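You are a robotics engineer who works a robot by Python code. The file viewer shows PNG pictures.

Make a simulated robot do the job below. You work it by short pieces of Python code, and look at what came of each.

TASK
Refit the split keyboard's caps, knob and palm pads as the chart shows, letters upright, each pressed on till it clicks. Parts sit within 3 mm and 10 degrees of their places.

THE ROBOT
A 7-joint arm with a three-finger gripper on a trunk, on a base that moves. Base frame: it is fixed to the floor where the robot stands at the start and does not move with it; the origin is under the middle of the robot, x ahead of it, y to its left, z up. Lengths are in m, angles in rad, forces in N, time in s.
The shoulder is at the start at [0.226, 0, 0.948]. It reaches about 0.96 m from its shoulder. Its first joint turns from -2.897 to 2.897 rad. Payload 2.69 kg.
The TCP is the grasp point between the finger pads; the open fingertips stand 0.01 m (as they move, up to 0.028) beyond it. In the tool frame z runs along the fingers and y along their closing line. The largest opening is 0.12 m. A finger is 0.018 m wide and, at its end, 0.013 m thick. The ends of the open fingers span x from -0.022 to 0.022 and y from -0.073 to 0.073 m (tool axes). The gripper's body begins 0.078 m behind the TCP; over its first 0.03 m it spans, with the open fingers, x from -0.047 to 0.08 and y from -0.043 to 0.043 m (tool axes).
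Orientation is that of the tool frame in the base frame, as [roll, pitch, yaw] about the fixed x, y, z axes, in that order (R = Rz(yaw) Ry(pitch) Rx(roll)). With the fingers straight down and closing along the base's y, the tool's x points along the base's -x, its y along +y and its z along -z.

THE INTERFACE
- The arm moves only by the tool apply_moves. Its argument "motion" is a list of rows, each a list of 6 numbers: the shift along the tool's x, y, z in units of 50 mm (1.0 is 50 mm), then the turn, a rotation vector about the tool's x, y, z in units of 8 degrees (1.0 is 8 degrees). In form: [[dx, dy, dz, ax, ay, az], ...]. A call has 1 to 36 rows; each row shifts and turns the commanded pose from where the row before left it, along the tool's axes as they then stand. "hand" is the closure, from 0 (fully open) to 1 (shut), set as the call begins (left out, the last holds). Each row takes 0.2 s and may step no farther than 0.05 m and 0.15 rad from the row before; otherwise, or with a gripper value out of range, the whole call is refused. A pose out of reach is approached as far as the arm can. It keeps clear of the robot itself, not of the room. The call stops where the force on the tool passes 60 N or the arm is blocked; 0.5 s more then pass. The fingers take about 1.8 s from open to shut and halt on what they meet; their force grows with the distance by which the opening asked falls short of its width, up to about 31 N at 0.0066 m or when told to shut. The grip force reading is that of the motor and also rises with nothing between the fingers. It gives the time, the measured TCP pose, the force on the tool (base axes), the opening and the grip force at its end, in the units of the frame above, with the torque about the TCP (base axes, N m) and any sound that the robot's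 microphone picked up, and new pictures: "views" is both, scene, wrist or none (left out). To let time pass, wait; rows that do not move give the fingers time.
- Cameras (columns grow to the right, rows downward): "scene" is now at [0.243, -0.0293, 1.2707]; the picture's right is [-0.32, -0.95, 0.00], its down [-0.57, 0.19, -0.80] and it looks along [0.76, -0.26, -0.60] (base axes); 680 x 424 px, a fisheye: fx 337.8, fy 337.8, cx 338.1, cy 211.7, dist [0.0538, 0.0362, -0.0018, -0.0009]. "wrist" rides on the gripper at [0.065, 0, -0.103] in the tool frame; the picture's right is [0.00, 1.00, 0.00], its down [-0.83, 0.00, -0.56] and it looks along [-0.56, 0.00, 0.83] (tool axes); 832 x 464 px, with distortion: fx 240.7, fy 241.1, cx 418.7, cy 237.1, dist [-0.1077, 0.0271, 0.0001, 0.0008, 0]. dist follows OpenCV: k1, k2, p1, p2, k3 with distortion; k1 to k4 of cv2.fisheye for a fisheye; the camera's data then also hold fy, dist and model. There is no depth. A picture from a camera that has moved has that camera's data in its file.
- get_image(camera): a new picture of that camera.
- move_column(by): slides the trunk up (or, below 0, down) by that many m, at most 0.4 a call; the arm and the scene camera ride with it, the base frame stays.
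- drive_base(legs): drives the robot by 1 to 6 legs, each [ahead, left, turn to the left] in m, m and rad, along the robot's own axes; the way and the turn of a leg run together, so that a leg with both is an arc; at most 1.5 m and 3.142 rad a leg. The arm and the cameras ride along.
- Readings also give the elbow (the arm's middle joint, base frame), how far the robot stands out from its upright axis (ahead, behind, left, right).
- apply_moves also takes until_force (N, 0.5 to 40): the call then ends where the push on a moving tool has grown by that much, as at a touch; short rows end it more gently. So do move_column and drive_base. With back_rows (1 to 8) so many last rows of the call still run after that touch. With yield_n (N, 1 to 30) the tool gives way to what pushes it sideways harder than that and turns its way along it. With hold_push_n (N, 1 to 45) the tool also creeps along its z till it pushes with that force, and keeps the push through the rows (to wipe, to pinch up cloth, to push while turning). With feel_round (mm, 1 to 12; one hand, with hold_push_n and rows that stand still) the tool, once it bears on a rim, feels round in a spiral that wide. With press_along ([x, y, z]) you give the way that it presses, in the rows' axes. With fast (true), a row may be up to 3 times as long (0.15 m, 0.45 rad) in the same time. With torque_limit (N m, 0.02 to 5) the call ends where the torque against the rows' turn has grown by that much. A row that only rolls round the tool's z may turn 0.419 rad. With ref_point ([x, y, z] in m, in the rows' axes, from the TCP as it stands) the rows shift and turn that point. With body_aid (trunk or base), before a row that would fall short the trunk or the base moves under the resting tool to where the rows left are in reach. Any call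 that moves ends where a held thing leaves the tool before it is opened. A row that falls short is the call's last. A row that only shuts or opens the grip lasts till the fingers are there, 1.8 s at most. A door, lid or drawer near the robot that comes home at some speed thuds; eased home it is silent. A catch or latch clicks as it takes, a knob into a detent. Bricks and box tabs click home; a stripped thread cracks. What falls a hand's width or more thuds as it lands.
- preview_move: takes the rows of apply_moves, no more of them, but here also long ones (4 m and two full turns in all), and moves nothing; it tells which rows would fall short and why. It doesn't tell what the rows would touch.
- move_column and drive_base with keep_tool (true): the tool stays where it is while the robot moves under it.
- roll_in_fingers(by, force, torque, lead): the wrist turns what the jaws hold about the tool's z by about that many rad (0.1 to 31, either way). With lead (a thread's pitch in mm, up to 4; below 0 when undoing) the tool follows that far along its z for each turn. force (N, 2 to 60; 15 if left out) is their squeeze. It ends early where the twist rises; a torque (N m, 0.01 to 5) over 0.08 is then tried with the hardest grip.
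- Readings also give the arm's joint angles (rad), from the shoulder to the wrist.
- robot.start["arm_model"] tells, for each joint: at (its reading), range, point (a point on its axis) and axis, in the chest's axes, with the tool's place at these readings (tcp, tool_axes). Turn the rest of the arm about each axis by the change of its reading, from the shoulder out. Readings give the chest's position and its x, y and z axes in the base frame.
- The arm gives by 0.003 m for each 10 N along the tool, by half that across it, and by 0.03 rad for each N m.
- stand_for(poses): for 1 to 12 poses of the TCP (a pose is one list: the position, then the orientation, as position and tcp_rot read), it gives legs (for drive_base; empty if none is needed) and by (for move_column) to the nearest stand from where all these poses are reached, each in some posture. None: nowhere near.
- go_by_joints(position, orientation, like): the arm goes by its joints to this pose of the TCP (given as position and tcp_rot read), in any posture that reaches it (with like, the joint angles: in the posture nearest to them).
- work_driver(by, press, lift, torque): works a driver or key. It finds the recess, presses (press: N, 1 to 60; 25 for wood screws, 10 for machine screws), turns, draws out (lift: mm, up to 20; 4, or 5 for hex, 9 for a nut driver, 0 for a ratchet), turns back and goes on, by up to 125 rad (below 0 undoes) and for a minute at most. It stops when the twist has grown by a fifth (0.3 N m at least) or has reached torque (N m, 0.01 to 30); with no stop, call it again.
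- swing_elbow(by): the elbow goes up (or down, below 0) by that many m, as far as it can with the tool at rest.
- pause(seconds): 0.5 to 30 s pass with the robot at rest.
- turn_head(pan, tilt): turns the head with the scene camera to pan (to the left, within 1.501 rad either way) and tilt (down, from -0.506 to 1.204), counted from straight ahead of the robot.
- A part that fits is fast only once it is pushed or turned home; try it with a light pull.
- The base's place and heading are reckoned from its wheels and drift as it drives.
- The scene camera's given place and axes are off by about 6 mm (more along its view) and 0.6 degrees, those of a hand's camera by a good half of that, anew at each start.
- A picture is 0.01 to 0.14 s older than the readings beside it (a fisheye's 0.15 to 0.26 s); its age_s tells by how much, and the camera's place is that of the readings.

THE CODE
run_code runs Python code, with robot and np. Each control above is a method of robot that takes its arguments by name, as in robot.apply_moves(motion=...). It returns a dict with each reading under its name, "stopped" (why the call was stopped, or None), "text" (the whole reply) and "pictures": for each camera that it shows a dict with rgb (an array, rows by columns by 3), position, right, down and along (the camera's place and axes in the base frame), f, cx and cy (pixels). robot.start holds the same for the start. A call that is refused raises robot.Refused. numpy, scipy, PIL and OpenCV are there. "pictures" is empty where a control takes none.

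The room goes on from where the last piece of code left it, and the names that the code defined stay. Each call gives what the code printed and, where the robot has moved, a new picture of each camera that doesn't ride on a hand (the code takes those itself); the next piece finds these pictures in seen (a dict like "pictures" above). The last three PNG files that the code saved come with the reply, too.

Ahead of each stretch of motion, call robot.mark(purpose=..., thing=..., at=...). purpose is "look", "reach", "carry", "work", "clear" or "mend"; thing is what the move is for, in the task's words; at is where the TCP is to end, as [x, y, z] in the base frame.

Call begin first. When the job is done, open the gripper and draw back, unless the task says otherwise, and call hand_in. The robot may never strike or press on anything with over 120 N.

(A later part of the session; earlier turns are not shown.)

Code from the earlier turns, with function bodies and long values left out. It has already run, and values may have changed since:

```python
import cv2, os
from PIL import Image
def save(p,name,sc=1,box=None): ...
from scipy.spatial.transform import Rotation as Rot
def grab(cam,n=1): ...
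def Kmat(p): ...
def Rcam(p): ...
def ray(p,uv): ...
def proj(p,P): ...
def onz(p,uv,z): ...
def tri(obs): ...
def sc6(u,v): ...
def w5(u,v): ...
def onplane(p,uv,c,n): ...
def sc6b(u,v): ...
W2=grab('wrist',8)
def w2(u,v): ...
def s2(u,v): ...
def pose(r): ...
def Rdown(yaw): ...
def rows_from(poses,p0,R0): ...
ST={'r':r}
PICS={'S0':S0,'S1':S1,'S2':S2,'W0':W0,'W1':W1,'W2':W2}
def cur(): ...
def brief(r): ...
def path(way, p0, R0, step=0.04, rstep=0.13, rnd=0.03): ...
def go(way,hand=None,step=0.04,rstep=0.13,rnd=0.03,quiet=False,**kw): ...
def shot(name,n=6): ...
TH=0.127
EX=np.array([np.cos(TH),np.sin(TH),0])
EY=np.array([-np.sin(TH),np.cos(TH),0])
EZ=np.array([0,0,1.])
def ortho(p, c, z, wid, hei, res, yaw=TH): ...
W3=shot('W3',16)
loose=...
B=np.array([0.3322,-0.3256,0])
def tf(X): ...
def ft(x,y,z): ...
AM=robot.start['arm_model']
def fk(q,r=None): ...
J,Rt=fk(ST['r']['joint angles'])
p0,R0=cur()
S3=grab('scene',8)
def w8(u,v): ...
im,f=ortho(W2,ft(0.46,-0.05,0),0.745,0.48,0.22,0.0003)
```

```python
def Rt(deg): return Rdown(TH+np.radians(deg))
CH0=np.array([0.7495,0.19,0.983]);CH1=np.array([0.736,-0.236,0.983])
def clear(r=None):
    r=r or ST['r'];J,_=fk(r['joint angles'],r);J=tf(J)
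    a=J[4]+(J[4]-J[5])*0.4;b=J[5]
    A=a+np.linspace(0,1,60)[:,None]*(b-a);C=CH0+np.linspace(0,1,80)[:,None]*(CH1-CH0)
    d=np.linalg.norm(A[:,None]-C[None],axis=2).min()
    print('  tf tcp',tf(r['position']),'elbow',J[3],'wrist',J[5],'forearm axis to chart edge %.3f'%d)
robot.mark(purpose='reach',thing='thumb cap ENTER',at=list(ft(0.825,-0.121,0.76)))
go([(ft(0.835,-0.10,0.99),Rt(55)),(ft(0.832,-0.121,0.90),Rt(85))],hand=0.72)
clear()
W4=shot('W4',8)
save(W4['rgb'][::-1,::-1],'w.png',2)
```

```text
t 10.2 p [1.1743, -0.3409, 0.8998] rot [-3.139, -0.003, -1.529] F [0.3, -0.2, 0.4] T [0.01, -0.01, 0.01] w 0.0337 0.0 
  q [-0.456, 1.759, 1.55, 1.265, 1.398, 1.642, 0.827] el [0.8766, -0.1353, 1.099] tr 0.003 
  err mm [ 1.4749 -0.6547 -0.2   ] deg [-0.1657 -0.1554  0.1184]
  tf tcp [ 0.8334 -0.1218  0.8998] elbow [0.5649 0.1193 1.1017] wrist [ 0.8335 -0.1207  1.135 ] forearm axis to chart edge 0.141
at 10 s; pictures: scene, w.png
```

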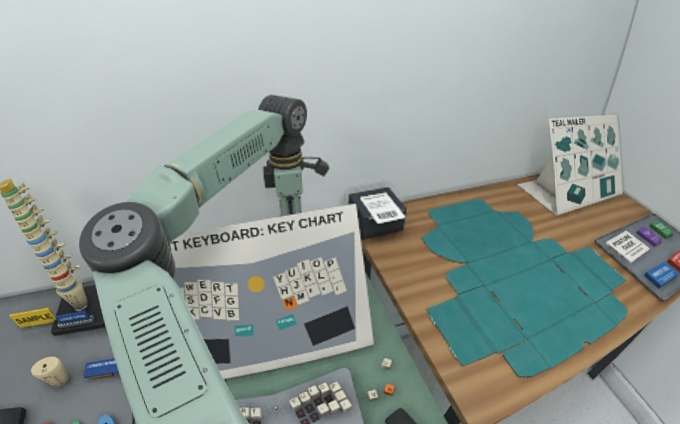

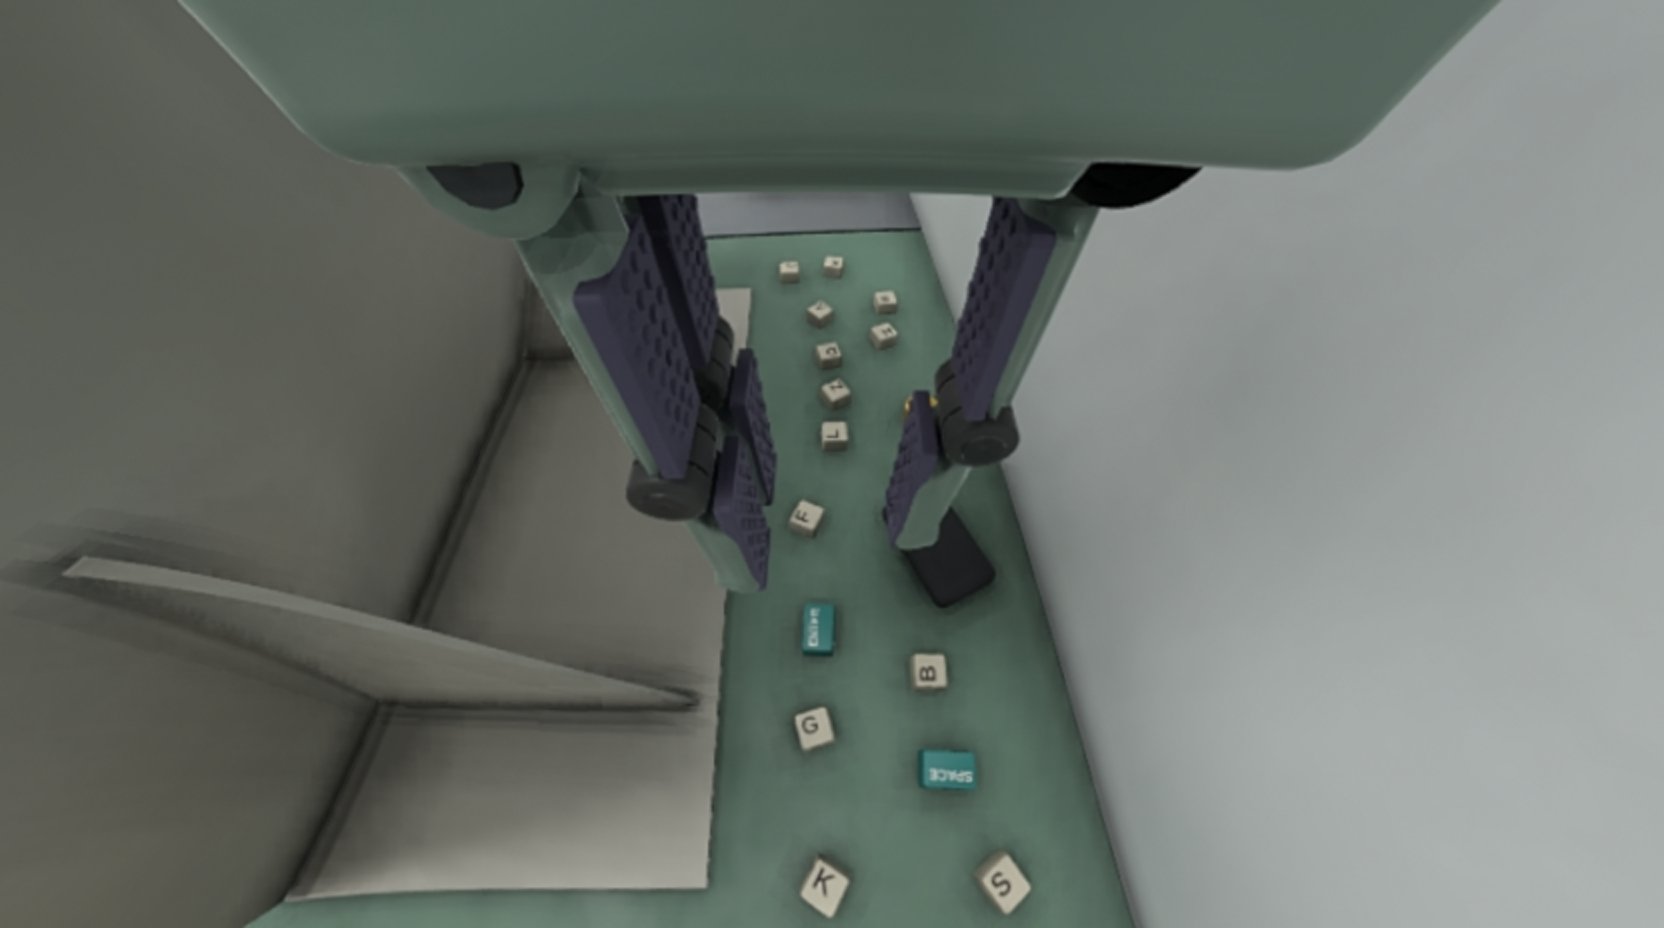

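```python
S4=grab('scene',8);PICS['S4']=S4
save(S4,'s.png',10,(230,85,370,235))
robot.mark(purpose='reach',thing='thumb cap ENTER',at=list(ft(0.825,-0.121,0.76)))
r=robot.swing_elbow(by=0.12);ST['r']=r;brief(r);clear()
```

```text
t 11.6 p [1.1744, -0.3409, 0.9] rot [-3.139, 0.0, -1.53] F [0.9, 0.2, -0.4] T [-0.01, 0.02, 0.0] w 0.0337 0.1 
  q [-0.34, 2.138, 2.142, 1.265, 0.833, 1.292, 1.002] el [0.8571, -0.1847, 1.2096] tr 0.003 
  tf tcp [ 0.8335 -0.1218  0.9   ] elbow [0.5372 0.0723 1.2109] wrist [ 0.8331 -0.1219  1.1355] forearm axis to chart edge 0.175
at 12 s; pictures: scene, s.png
```

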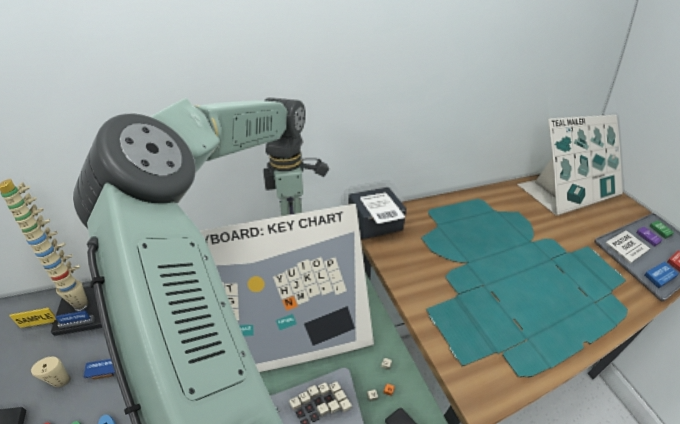

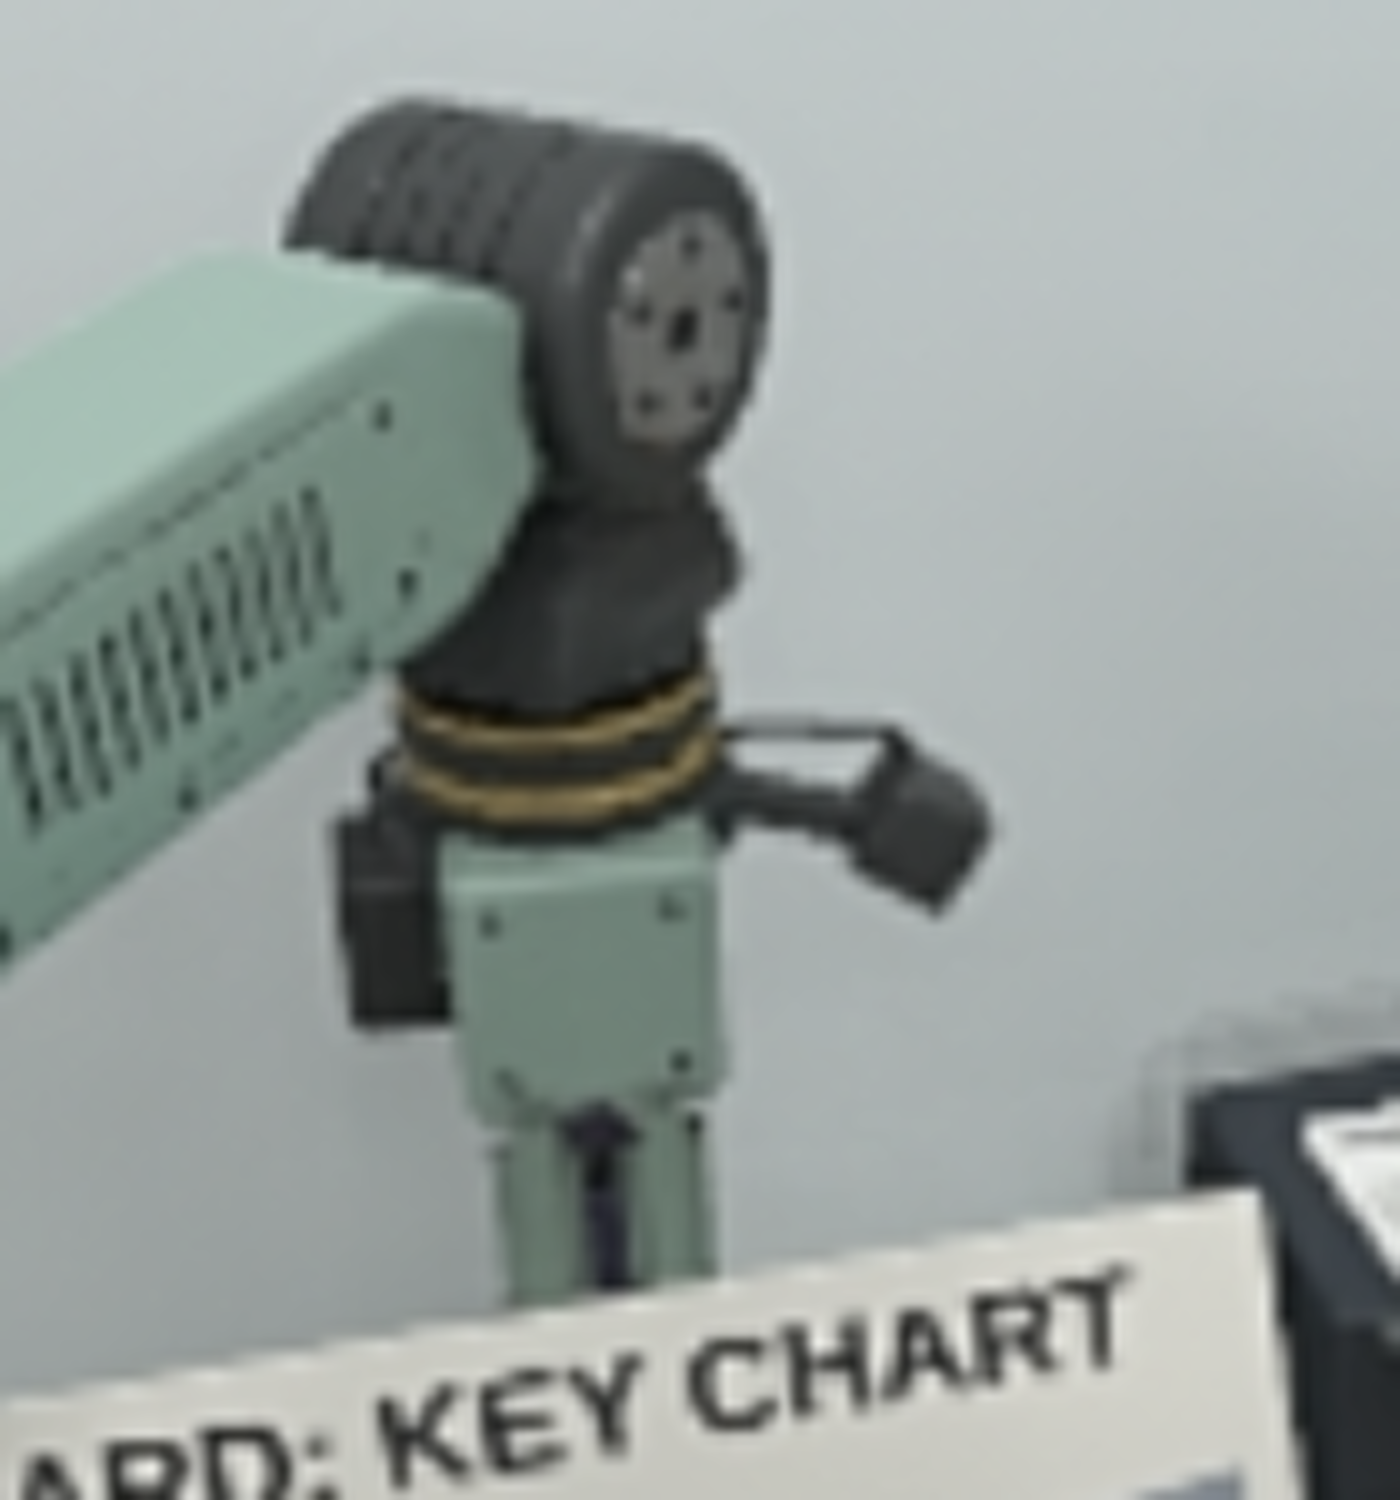

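```python
X,e=tri([(W3,w2(934,692)),(W4,w2(818,626))]);print(tf(X),e)
go([(ft(0.826,-0.121,0.805),Rt(86))])
clear()
W5=shot('W5',8)
save(W5['rgb'][::-1,::-1],'w.png',2)
save(W5['rgb'][::-1,::-1],'w2.png',6,(320,180,560,440))
```

```text
[ 0.8277 -0.1217  0.7299] [array([0.3, 1.1]), array([ 1.5, -0.5])]
t 12.9 p [1.1679, -0.3406, 0.8039] rot [3.141, 0.001, -1.518] F [0.0, -0.3, -0.2] T [-0.01, -0.02, 0.01] w 0.0337 0.0 
  q [-0.415, 1.892, 1.986, 1.337, 1.145, 1.269, 0.848] el [0.8758, -0.1495, 1.1333] tr 0.003 
  err mm [ 1.0266  0.4053 -1.1   ] deg [ 0.0553  0.0371 -0.2515]
  tf tcp [ 0.8271 -0.1207  0.8039] elbow [0.5613 0.1053 1.134 ] wrist [ 0.8278 -0.1207  1.0402] forearm axis to chart edge 0.088
at 13 s; pictures: scene, w.png, w2.png
```

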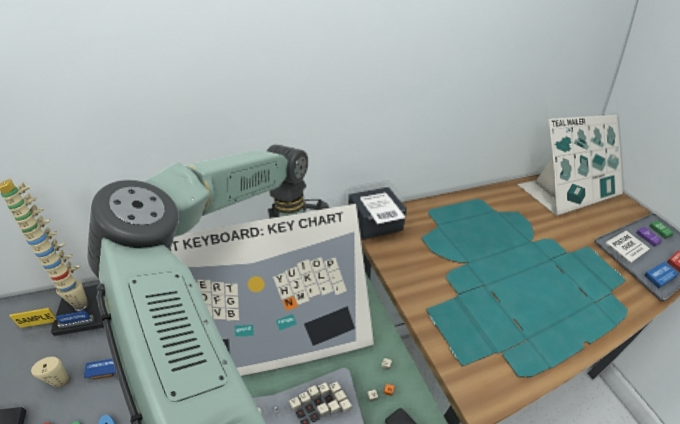

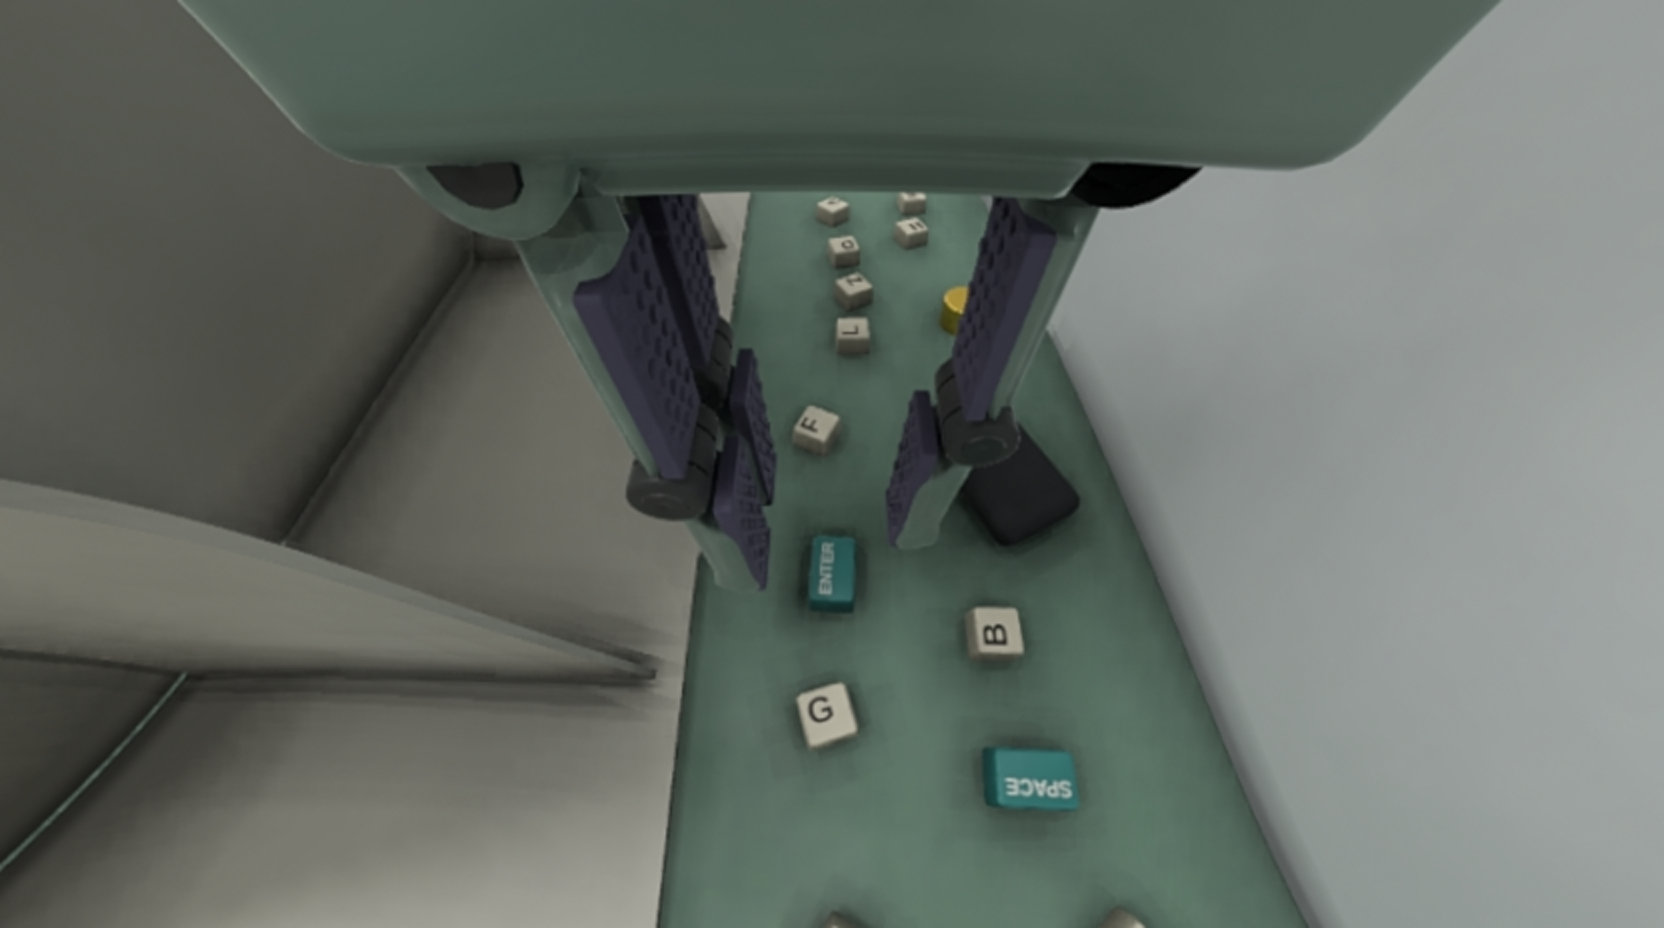

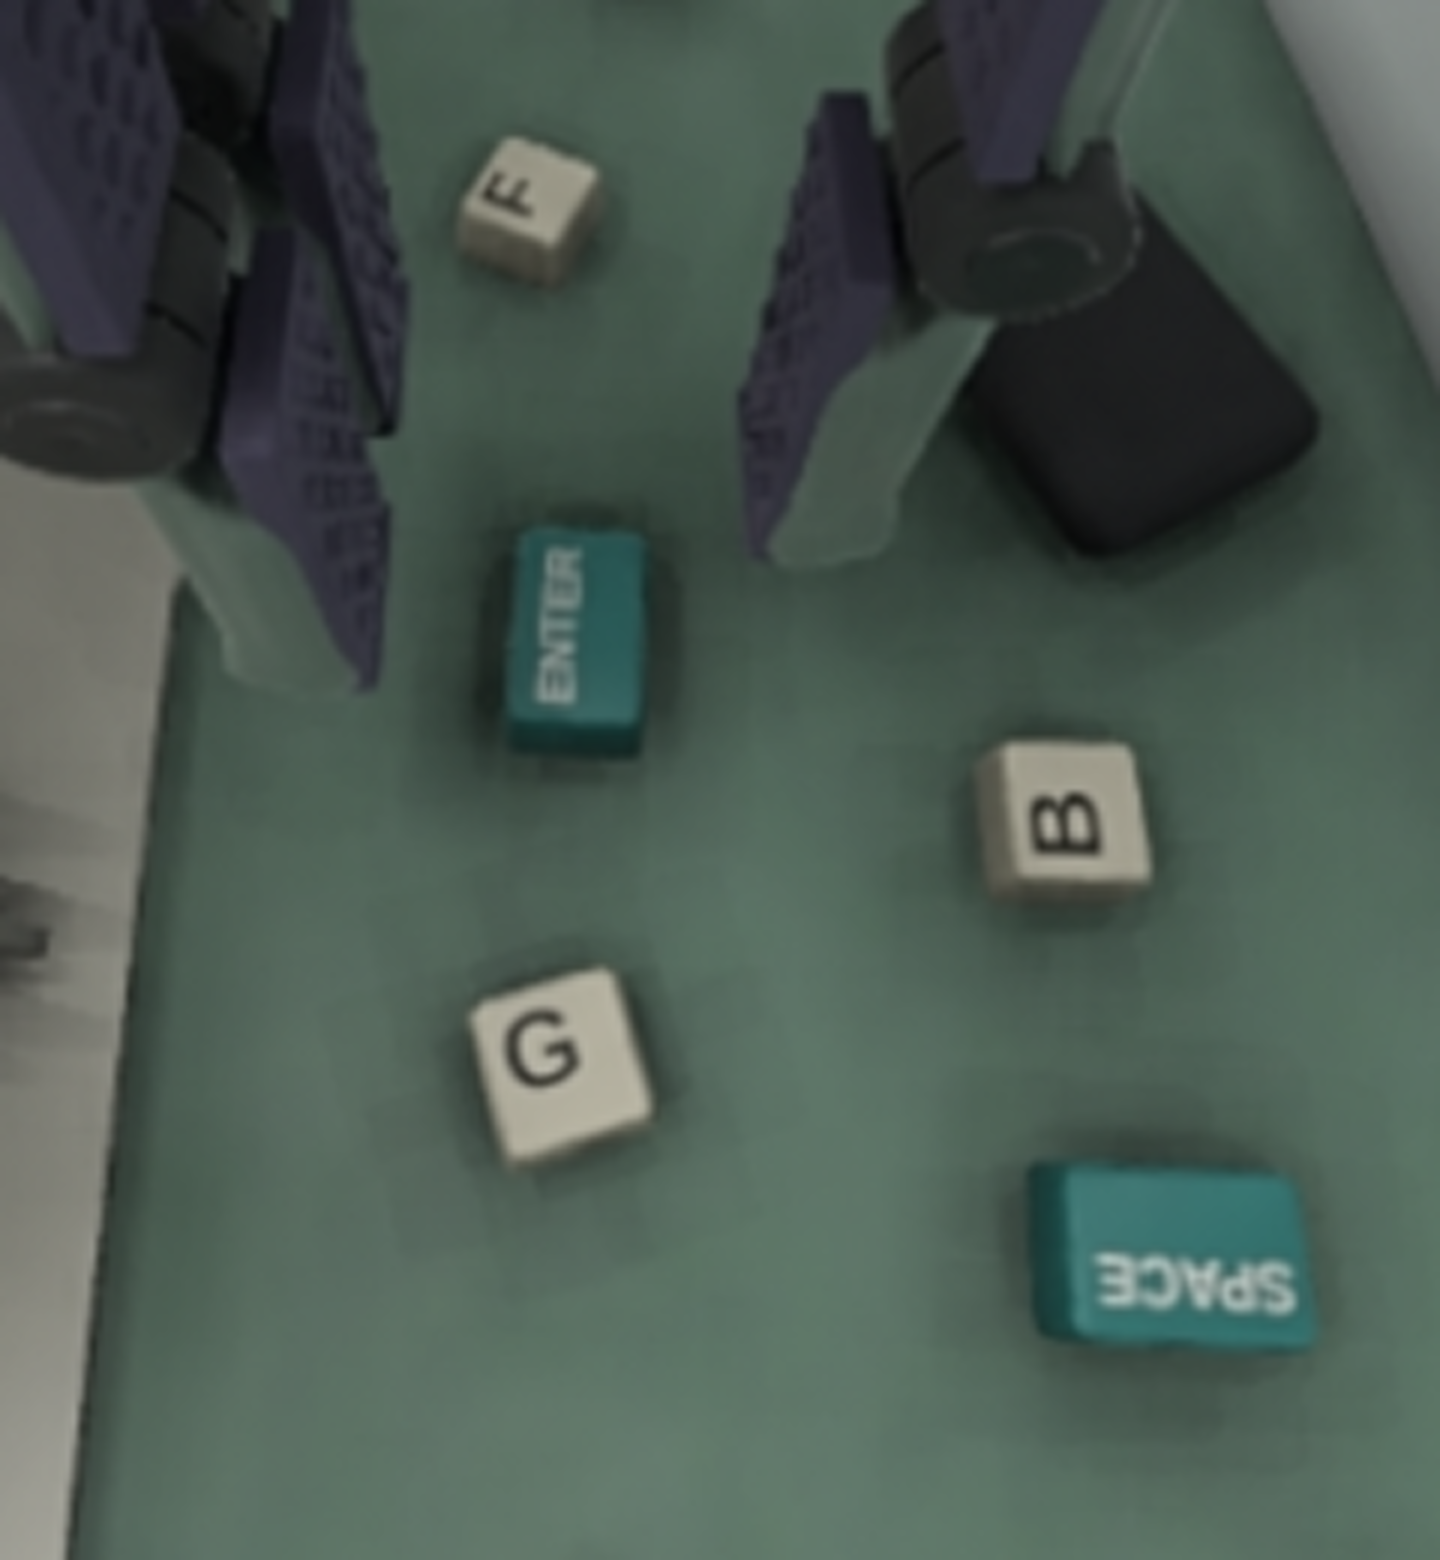

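```python
from scipy.optimize import least_squares
from scipy.ndimage import map_coordinates, gaussian_filter
CAL=dict(d=np.zeros(6))
def cal(p,d=None):
    d=CAL['d'] if d is None else d
    R=Rcam(p);R2=R@Rot.from_rotvec(d[3:]).as_matrix()
    q=dict(p);q['position']=p['position']+R@d[:3];q['right'],q['down'],q['along']=R2.T
    return q
def gray(p):
    if 'g' not in p:
        p['g']=gaussian_filter(p['rgb'].astype(float),(0.5,0.5,0))
    return p['g']
def edge_pts(p,P,Nrm,rng=2.0,pol=None,ch=None):
    # P: 3D points on model edge, Nrm: 3D outward offset; returns measured pixel, normal, strength
    g=gray(p); pc=cal(p); uv=proj(pc,P); n=proj(pc,P+Nrm*1e-4)-uv
    return uv,n
def find_edges(p,P,T,O,rng=2.0,pol=1,wts=(1/3,1/3,1/3)):
    # P points, T tangents, O outward dirs (3D). pol=1: brighter inside
    g=gray(p)@np.array(wts); pc=cal(p); uv=proj(pc,P); t=proj(pc,P+T*1e-4)-uv; t/=np.linalg.norm(t,axis=1)[:,None]
    n=np.c_[-t[:,1],t[:,0]]; o=proj(pc,P+O*1e-4)-uv; n*=np.sign((n*o).sum(1))[:,None]
    s=np.arange(-rng-.5,rng+.51,0.1)
    prof=0
    for a in (-0.5,0,0.5):
        Q=uv[:,None]+s[None,:,None]*n[:,None]+a*t[:,None]
        prof=prof+map_coordinates(g,[Q[...,1],Q[...,0]],order=3,mode='nearest')/3
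    d=-(prof[:,10:]-prof[:,:-10]); d=d*pol if pol else np.abs(d); sm=(s[10:]+s[:-10])/2
    k=d.argmax(1); ok=(k>0)&(k<len(sm)-1); kk=np.clip(k,1,len(sm)-2); i=np.arange(len(k))
    a,b,c=d[i,kk-1],d[i,kk],d[i,kk+1]; off=sm[kk]+0.1*np.clip(0.5*(a-c)/(a-2*b+c-1e-9),-1,1)
    return uv+off[:,None]*n,n,np.where(ok,b,0)
def rect(c,yaw,a,b,m=5,fr=0.72,Rm=None):
    # a: size along cap's up axis, b: size along its left axis ; returns points,tangent,outward, side index (0 top,1 left,2 bottom,3 right)
    u=np.array([np.cos(yaw),np.sin(yaw),0]);l=np.array([-np.sin(yaw),np.cos(yaw),0])
    if Rm is not None: u=Rm@u;l=Rm@l
    s=np.linspace(-fr,fr,m)[:,None];P=[];T=[];O=[]
    for o,t,h,w in((u,l,a,b),(l,u,b,a),(-u,l,a,b),(-l,u,b,a)):
        P.append(c+o*h/2+s*t*w/2);T.append(np.tile(t,(m,1)));O.append(np.tile(o,(m,1)))
    return np.vstack(P),np.vstack(T),np.vstack(O),np.repeat(np.arange(4),m)
def fit_top(p,c,yaw,a,b,pol=1,wts=(1/3,1/3,1/3),sides=(0,1,2,3),rngs=(4,2.5,1.5,1.5),free=False,minst=3):
    x=np.array([c[0],c[1],yaw,0.]);z=c[2];pc=cal(p)
    for rng in rngs:
        P,T,O,k=rect(np.array([x[0],x[1],z]),x[2],a+x[3],b+x[3],7)
        m,n,st=find_edges(p,P,T,O,rng,pol,wts);ok=(st>minst)&np.isin(k,sides)
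        def res(y):
            P=rect(np.array([y[0],y[1],z]),y[2],a+y[3],b+y[3],7)[0]
            return np.r_[((proj(pc,P)-m)*n).sum(1)[ok],y[3]*(1 if free and rng<2 else 1e5)]
        s=least_squares(res,x,loss='soft_l1',f_scale=0.3,x_scale=[1e-3,1e-3,.1,1e-3]);x=s.x
    return dict(c=np.array([x[0],x[1],z]),yaw=x[2],ds=x[3],m=m,n=n,ok=ok,rms=np.sqrt(np.mean(s.fun**2)),nok=int(ok.sum()))
TEAL=(-0.7,0.35,0.7)
# first guesses: table-frame heading of each cap's "up" direction (deg)
UP=dict(J=0,X=-103,Z=-86,M=-72,V=42,D=-82,H=22,L=-180,F=150,ENTER=175,G=104,K=55,B=-182,SPACE=-95,S=122)
loose['G']=loose.pop('G?')
G={k:dict(c=onz(W3,w2(*loose[k]),0.731)[0],yaw=TH+np.radians(UP[k])) for k in UP}
def dims(k,s=0.0175): return (s,s+0.009) if k in('ENTER','SPACE') else (s,s)
def fitcap(p,k,c=None,yaw=None,s=0.0175,**kw):
    return fit_top(p,G[k]['c'] if c is None else c,G[k]['yaw'] if yaw is None else yaw,*dims(k,s),wts=TEAL if len(k)>1 else (1/3,1/3,1/3),**kw)
vis={'W3':list(UP),'W4':list(UP),'W5':['D','H','L','F','ENTER','G','B','SPACE']}
c4=dict(J=(790,269),X=(834,264),Z=(885,299),M=(884,333),V=(820,311),D=(829,352),H=(836,390),L=(834,432),F=(807,516),ENTER=(818,626),G=(814,728),K=(825,885),B=(930,671),SPACE=(950,770),S=(1004,883))
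c5=dict(D=(844,246),H=(854,285),L=(852,329),F=(817,423),ENTER=(832,568),G=(827,714),B=(997,630),SPACE=(1035,779))
FT={}
for nm,cs in(('W3',loose),('W4',c4),('W5',c5)):
    for k in vis[nm]:
        o=fitcap(PICS[nm],k,c=onz(PICS[nm],w2(*cs[k]),0.731)[0],free=True,rngs=(2.5,2,1.5,1.5));FT[nm,k]=o
        print(nm,k,tf(o['c']),'%.1f ds %.2f rms %.2f n %d'%(np.degrees(o['yaw']-TH),o['ds']*1e3,o['rms'],o['nok']))
```

```text
W3 J [0.8207 0.2031 0.731 ] -0.1 ds -0.89 rms 0.12 n 28
W3 X [0.863  0.2083 0.731 ] -101.6 ds -0.98 rms 0.14 n 28
W3 Z [0.9039 0.1519 0.731 ] -85.9 ds -0.82 rms 0.18 n 28
W3 M [0.8962 0.109  0.731 ] -70.0 ds -0.51 rms 0.11 n 28
W3 V [0.8455 0.1404 0.731 ] 38.3 ds -1.06 rms 0.12 n 28
W3 D [0.8486 0.0898 0.731 ] -79.4 ds -1.25 rms 0.17 n 28
W3 H [0.8504 0.0485 0.731 ] 24.3 ds -0.83 rms 0.11 n 28
W3 L [0.8461 0.0102 0.731 ] -181.4 ds -0.56 rms 0.11 n 28
W3 F [ 0.8231 -0.0524  0.731 ] 151.0 ds -0.68 rms 0.12 n 28
W3 ENTER [ 0.8253 -0.1216  0.731 ] 172.1 ds -1.41 rms 0.13 n 28
W3 G [ 0.8197 -0.172   0.731 ] 100.6 ds -1.10 rms 0.13 n 28
W3 K [ 0.8198 -0.2382  0.731 ] 54.0 ds -0.77 rms 0.13 n 28
W3 B [ 0.8824 -0.1502  0.731 ] -188.8 ds -1.01 rms 0.34 n 28
W3 SPACE [ 0.8835 -0.197   0.731 ] -100.0 ds -1.28 rms 0.16 n 26
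W3 S [ 0.9007 -0.2449  0.731 ] 120.0 ds -0.50 rms 0.09 n 28
W4 J [0.8256 0.2011 0.731 ] -1.6 ds -1.02 rms 0.11 n 28
W4 X [0.8674 0.2057 0.731 ] -103.2 ds -1.22 rms 0.16 n 28
W4 Z [0.9084 0.1504 0.731 ] -86.5 ds -0.78 rms 0.10 n 28
W4 M [0.9005 0.1079 0.731 ] -67.9 ds -0.84 rms 0.12 n 28
W4 V [0.85   0.1388 0.731 ] 38.2 ds -1.07 rms 0.14 n 28
W4 D [0.853  0.0884 0.731 ] -79.7 ds -1.19 rms 0.10 n 28
W4 H [0.8549 0.0477 0.731 ] 25.6 ds -1.01 rms 0.08 n 28
W4 L [0.8502 0.0101 0.731 ] -182.4 ds -0.79 rms 0.21 n 28
W4 F [ 0.8273 -0.0527  0.731 ] 150.7 ds -1.30 rms 0.15 n 28
W4 ENTER [ 0.8293 -0.1217  0.731 ] 173.1 ds -1.02 rms 0.14 n 28
W4 G [ 0.8236 -0.172   0.731 ] 102.1 ds -1.19 rms 0.10 n 28
W4 K [ 0.8237 -0.2382  0.731 ] 54.4 ds -1.31 rms 0.07 n 28
W4 B [ 0.8869 -0.1498  0.731 ] -187.3 ds -1.17 rms 0.12 n 28
W4 SPACE [ 0.8879 -0.1969  0.731 ] -99.1 ds -1.29 rms 0.33 n 28
W4 S [ 0.905 -0.245  0.731] 120.6 ds -1.27 rms 0.07 n 28
W5 D [0.8541 0.0909 0.731 ] -79.0 ds -0.79 rms 0.15 n 28
W5 H [0.8559 0.0501 0.731 ] 25.3 ds -1.09 rms 0.14 n 28
W5 L [0.8514 0.0118 0.731 ] -183.3 ds -0.96 rms 0.19 n 28
W5 F [ 0.8283 -0.0509  0.731 ] 150.1 ds -1.35 rms 0.10 n 28
W5 ENTER [ 0.8302 -0.1204  0.731 ] 172.4 ds -0.84 rms 0.17 n 28
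W5 G [ 0.8245 -0.1709  0.731 ] 102.7 ds -1.03 rms 0.19 n 28
W5 B [ 0.8882 -0.1486  0.731 ] -186.6 ds -1.23 rms 0.13 n 28
W5 SPACE [ 0.8892 -0.196   0.731 ] -98.8 ds -1.07 rms 0.30 n 28
at 13 s; pictures: none, as the robot has not moved
```

```python
keys=list(UP);names=['W3','W4','W5']
def f6(u,v): return (831-(320+(u+.5)/6-.5),463-(180+(v+.5)/6-.5))
# nominal camera in tool frame
p=W5;pt,Rtl=pose(p['r']);print(Rtl.T@(p['position']-pt),Rtl.T@Rcam(p))
def toolcam(p):
    pt,Rtl=pose(p['r']);q=dict(p);q['position']=Rtl.T@(p['position']-pt);q['right'],q['down'],q['along']=(Rtl.T@Rcam(p)).T;return q
def res(x):
    d=x[:6];z,ds=x[6:8];C=x[8:8+45].reshape(-1,3);E=x[53:].reshape(-1,6);out=[d[:3]/0.004,d[3:]/0.007,E[:,:3].ravel()/0.0003,E[:,3:].ravel()/0.0015]
    for j,nm in enumerate(names):
        pc=cal(PICS[nm],d+E[j])
        for k in vis[nm]:
            o=FT[nm,k]
            if o['rms']>0.25: continue
            i=keys.index(k);a,b=dims(k)
            P=rect(np.array([C[i,0],C[i,1],z]),C[i,2],a+ds,b+ds,7)[0]
            out.append(((proj(pc,P)-o['m'])*o['n']).sum(1)[o['ok']]/0.4)
    return np.concatenate(out)
x0=np.r_[np.zeros(6),0.731,-0.001,np.concatenate([[*FT['W4',k]['c'][:2],FT['W4',k]['yaw']] for k in keys]),np.zeros(18)]
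s=least_squares(res,x0,x_scale='jac');x=s.x;sd=np.sqrt(np.diag(np.linalg.inv(s.jac.T@s.jac)))
print('d',x[:6]*1e3,sd[:6]*1e3,'z,ds',x[6:8],sd[6:8],'E',x[53:].reshape(-1,6)*1e3,np.sqrt(np.mean(s.fun**2))*.4)
CAL['d']=x[:6].copy()
for i,k in enumerate(keys):
    G[k]=dict(c=np.array([x[8+3*i],x[9+3*i],x[6]]),yaw=x[10+3*i]);print(k,tf(G[k]['c']),round(np.degrees(G[k]['yaw']-TH),1))
tc=cal(toolcam(W5));print(tc['position'])
def onaxis(p,uv,ax,val):
    d=ray(p,uv);t=(val-p['position'][ax])/d[:,ax];return p['position']+d*t[:,None]
for uv,xx in (((375,688),.022),((388,505),.004),((395,432),-.004),((408,285),-.022),((757,555),.009),((738,402),-.009)):
    print(xx,onaxis(tc,f6(*uv),0,xx),onaxis(tc,f6(*uv),2,0.028))
```

```text
[ 0.0647 -0.0005 -0.1027] [[ 0.0053 -0.8302 -0.5574]
 [ 1.      0.0055  0.0013]
 [ 0.002  -0.5574  0.8303]]
d [ 2.2048  1.0803  0.6896 -3.3297  0.6438  0.2556] [1.0813 2.2878 3.3538 1.4488 4.0948 5.799 ] z,ds [ 0.7323 -0.0011] [0.0041 0.0001] E [[ 0.0031 -0.0638  0.1123  0.3157 -0.8266  0.9792]
 [-0.1935  0.2771 -0.1401 -1.1935 -0.4469 -0.8111]
 [ 0.2028 -0.2073  0.0318  0.7249  1.3031 -0.1563]] 0.17418568278144975
J [0.8235 0.2049 0.7323] -0.5
X [0.8656 0.21   0.7323] -102.3
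Z [0.9064 0.1539 0.7323] -86.3
M [0.8987 0.111  0.7323] -69.2
V [0.8481 0.1423 0.7323] 38.3
D [0.8511 0.0917 0.7323] -79.5
H [0.8529 0.0507 0.7323] 25.1
L [0.8484 0.0126 0.7323] -182.6
F [ 0.8255 -0.05    0.7323] 150.5
ENTER [ 0.8275 -0.1191  0.7323] 172.6
G [ 0.8218 -0.1692  0.7323] 102.3
K [ 0.822  -0.2352  0.7323] 54.3
B [ 0.8851 -0.1471  0.7323] -186.8
SPACE [ 0.8856 -0.1943  0.7323] -100.4
S [ 0.9029 -0.2419  0.7323] 120.4
[ 0.0634  0.0017 -0.1027]
0.022 [[0.022  0.0181 0.0245]] [[0.0209 0.0185 0.028 ]]
0.004 [[0.004  0.0181 0.0244]] [[0.0023 0.0185 0.028 ]]
-0.004 [[-0.004   0.0179  0.0245]] [[-0.0059  0.0184  0.028 ]]
-0.022 [[-0.022   0.0178  0.0252]] [[-0.0239  0.0182  0.028 ]]
0.009 [[ 0.009  -0.0172  0.0244]] [[ 0.0074 -0.0177  0.028 ]]
-0.009 [[-0.009  -0.0168  0.027 ]] [[-0.0096 -0.0169  0.028 ]]
at 13 s; pictures: none, as the robot has not moved
```

```python
def swivel(r=None):
    r=r or ST['r'];J,_=fk(r['joint angles'],r);a=J[5]-J[1];a/=np.linalg.norm(a);e=J[3]-J[1];e-=a*(e@a)
    l=np.cross(EZ,a);l/=np.linalg.norm(l);u=np.cross(a,l);return np.degrees(np.arctan2(e@u,e@l))
print(swivel(W3['r']),swivel(W4['r']),swivel(W5['r']))
r=robot.swing_elbow(by=0.10);ST['r']=r;brief(r);clear();print(swivel())
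c=G['ENTER']['c'];psi=np.degrees(G['ENTER']['yaw']-TH)-90
p0,R0=cur()
r=robot.apply_moves(motion=rows_from([(np.array([c[0],c[1],0.772]),Rt(psi))],p0,R0));ST['r']=r;brief(r);clear();print(swivel())
W6=shot('W6',8)
save(W6['rgb'][::-1,::-1],'w2.png',6,(320,180,560,440))
```

```text
-0.5454547987846761 5.472804437979195 29.74160061209295
t 14.3 p [1.1678, -0.3405, 0.8037] rot [-3.142, 0.0, -1.515] F [-0.7, -0.3, 0.2] T [0.03, 0.02, 0.01] w 0.0337 0.1 
  q [-0.173, 2.161, 2.539, 1.34, 0.595, 1.0, 1.091] el [0.8689, -0.2267, 1.2084] tr 0.003 ['out of reach, approached as far as the arm can: row 1']
  tf tcp [ 0.827  -0.1206  0.8037] elbow [0.5451 0.0299 1.2097] wrist [ 0.8275 -0.1198  1.0402] forearm axis to chart edge 0.098
61.91582183272862
t 15.0 p [1.1683, -0.3387, 0.773] rot [-3.141, -0.001, -1.569] F [0.0, 0.3, -0.2] T [-0.01, 0.04, -0.02] w 0.0337 0.2 
  q [-0.215, 2.073, 2.463, 1.332, 0.719, 0.991, 1.084] el [0.8796, -0.2123, 1.1819] tr 0.003 
  tf tcp [ 0.8277 -0.1189  0.773 ] elbow [0.557  0.0438 1.1832] wrist [ 0.8287 -0.1183  1.0077] forearm axis to chart edge 0.074
56.588832234623005
at 15 s; pictures: scene, w2.png
```

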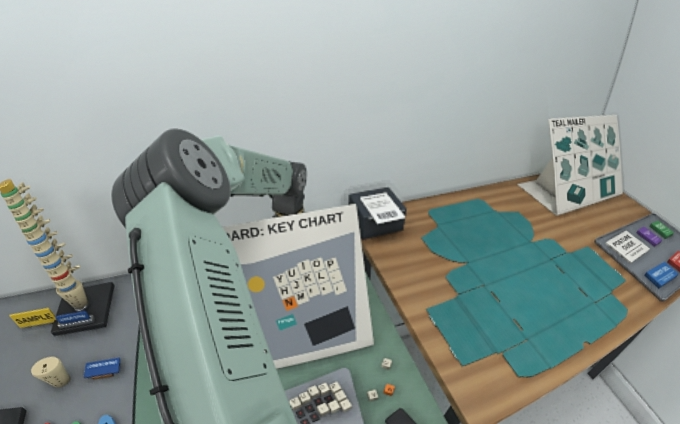

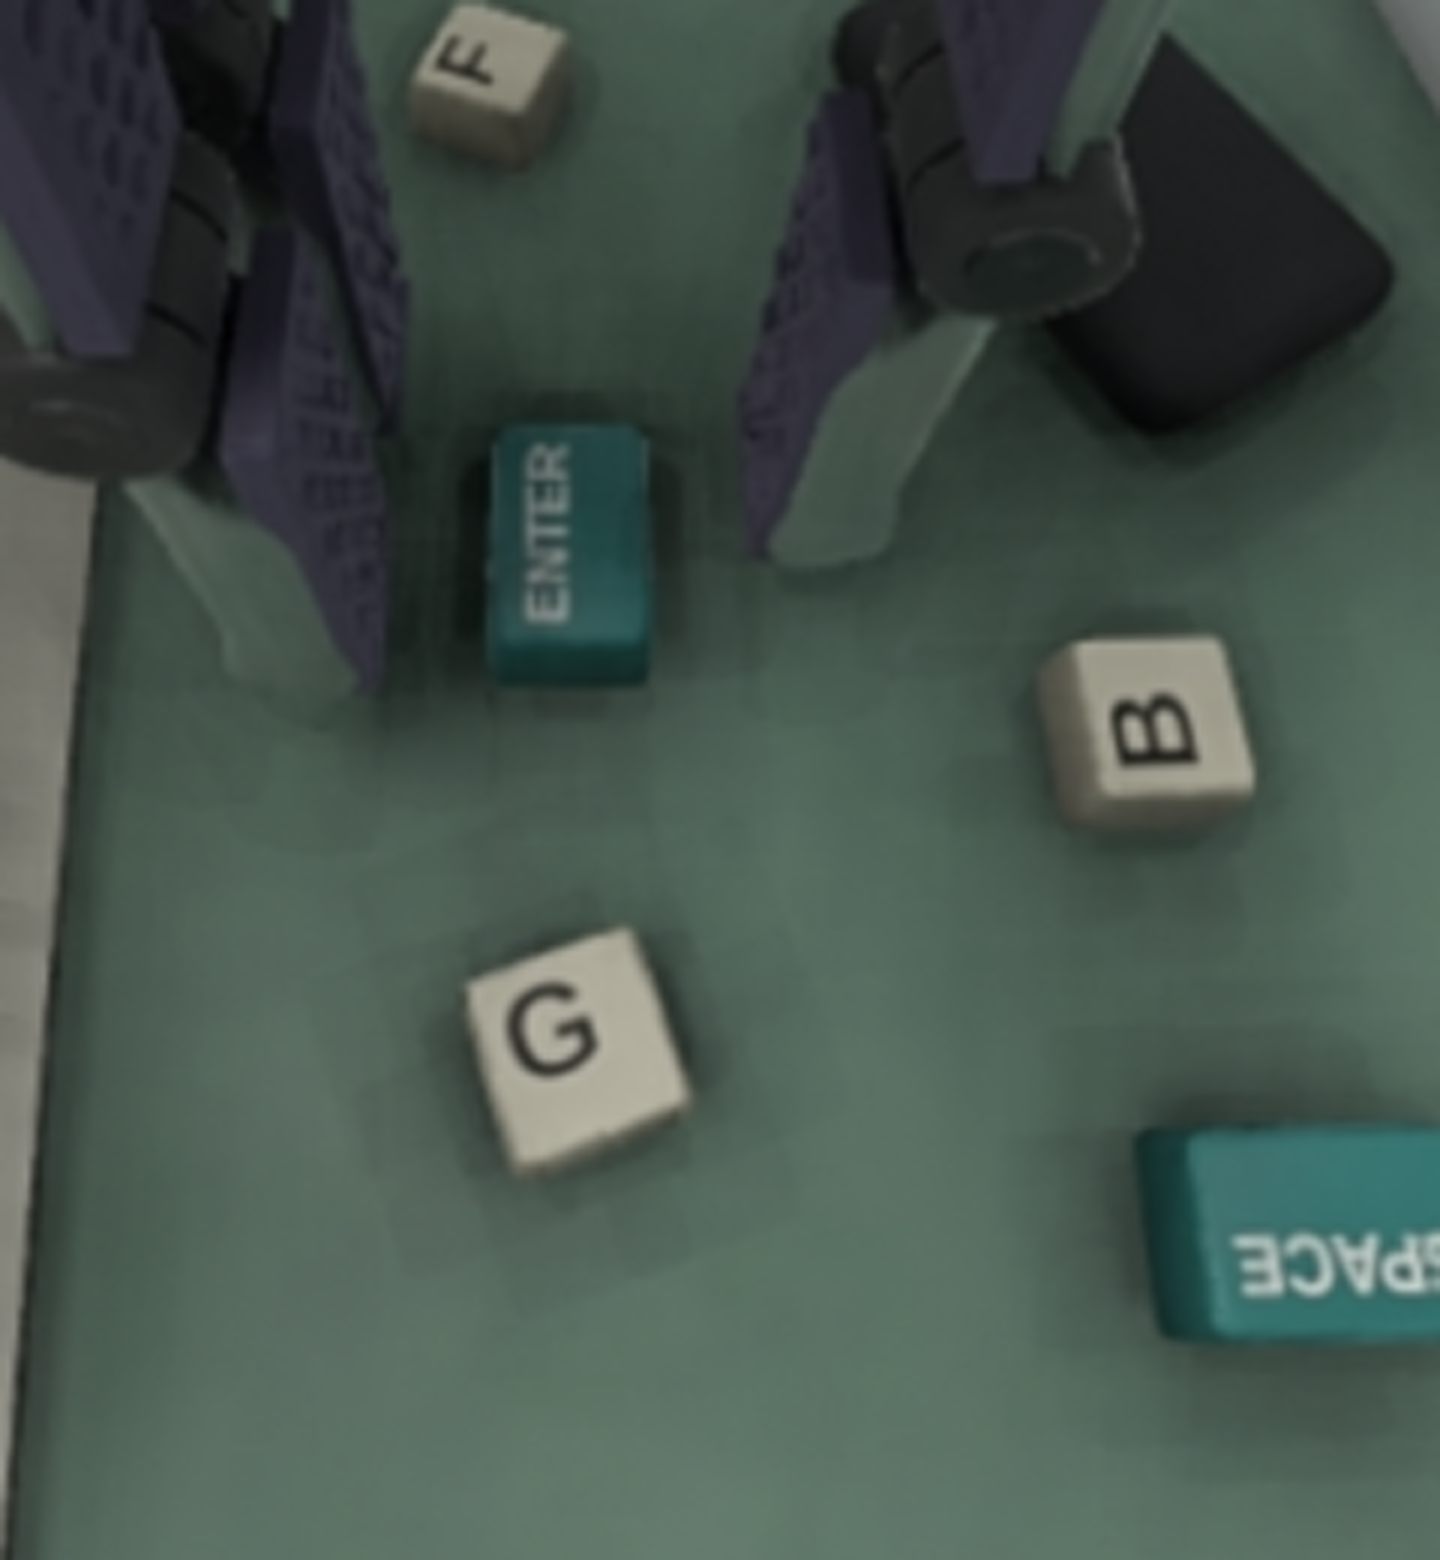

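```python
for k in ('ENTER','B','G','F'):
    o=fitcap(W6,k,s=0.0164,free=True);FT['W6',k]=o;print(k,(o['c']-G[k]['c'])*1e3,np.degrees(o['yaw']-G[k]['yaw']),o['ds']*1e3,o['rms'])
def overlay(p,boxes,name,box,sc=8,flip=True):
    a=p['rgb'][::-1,::-1][box[1]:box[3],box[0]:box[2]]
    a=cv2.resize(a,None,fx=sc,fy=sc,interpolation=cv2.INTER_CUBIC)
    a=(255*(a/255.)**0.7).astype(np.uint8).copy();pc=cal(p)
    for pts,col in boxes:
        uv=proj(pc,pts);uv=(np.c_[831-uv[:,0]-box[0],463-uv[:,1]-box[1]]+.5)*sc-.5
        cv2.polylines(a,[np.round(uv*16).astype(np.int32)],True,col,1,cv2.LINE_AA,4)
    Image.fromarray(a).save(name)
def quad(c,yaw,a,b,dz=0):
    u=np.array([np.cos(yaw),np.sin(yaw),0]);l=np.array([-np.sin(yaw),np.cos(yaw),0])
    return np.array([c+u*a/2*i+l*b/2*j+EZ*dz for i,j in((1,1),(1,-1),(-1,-1),(-1,1))])
bx=[]
for k in ('ENTER','B','G','F'):
    o=FT['W6',k];bx+=[(quad(o['c'],o['yaw'],*dims(k,0.017)),(255,0,0)),(quad(o['c'],o['yaw'],*dims(k,0.017),-0.012),(255,255,0))]
overlay(W6,bx,'w2.png',(370,170,550,340),9)
```

```text
ENTER [0.2244 0.3588 0.    ] 0.15355305696685792 0.4977938448356968 0.27002132866516765
B [0.131  0.2972 0.    ] 0.7830953897854505 -0.41186361517661935 0.0876897036220747
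G [0.0855 0.5026 0.    ] -0.3583237274194201 -0.11928941352243838 0.31228536734034984
F [0.1617 0.5076 0.    ] 0.05968319123096707 -0.5440055097605682 0.10021195572557089
at 15 s; pictures: w2.png
```

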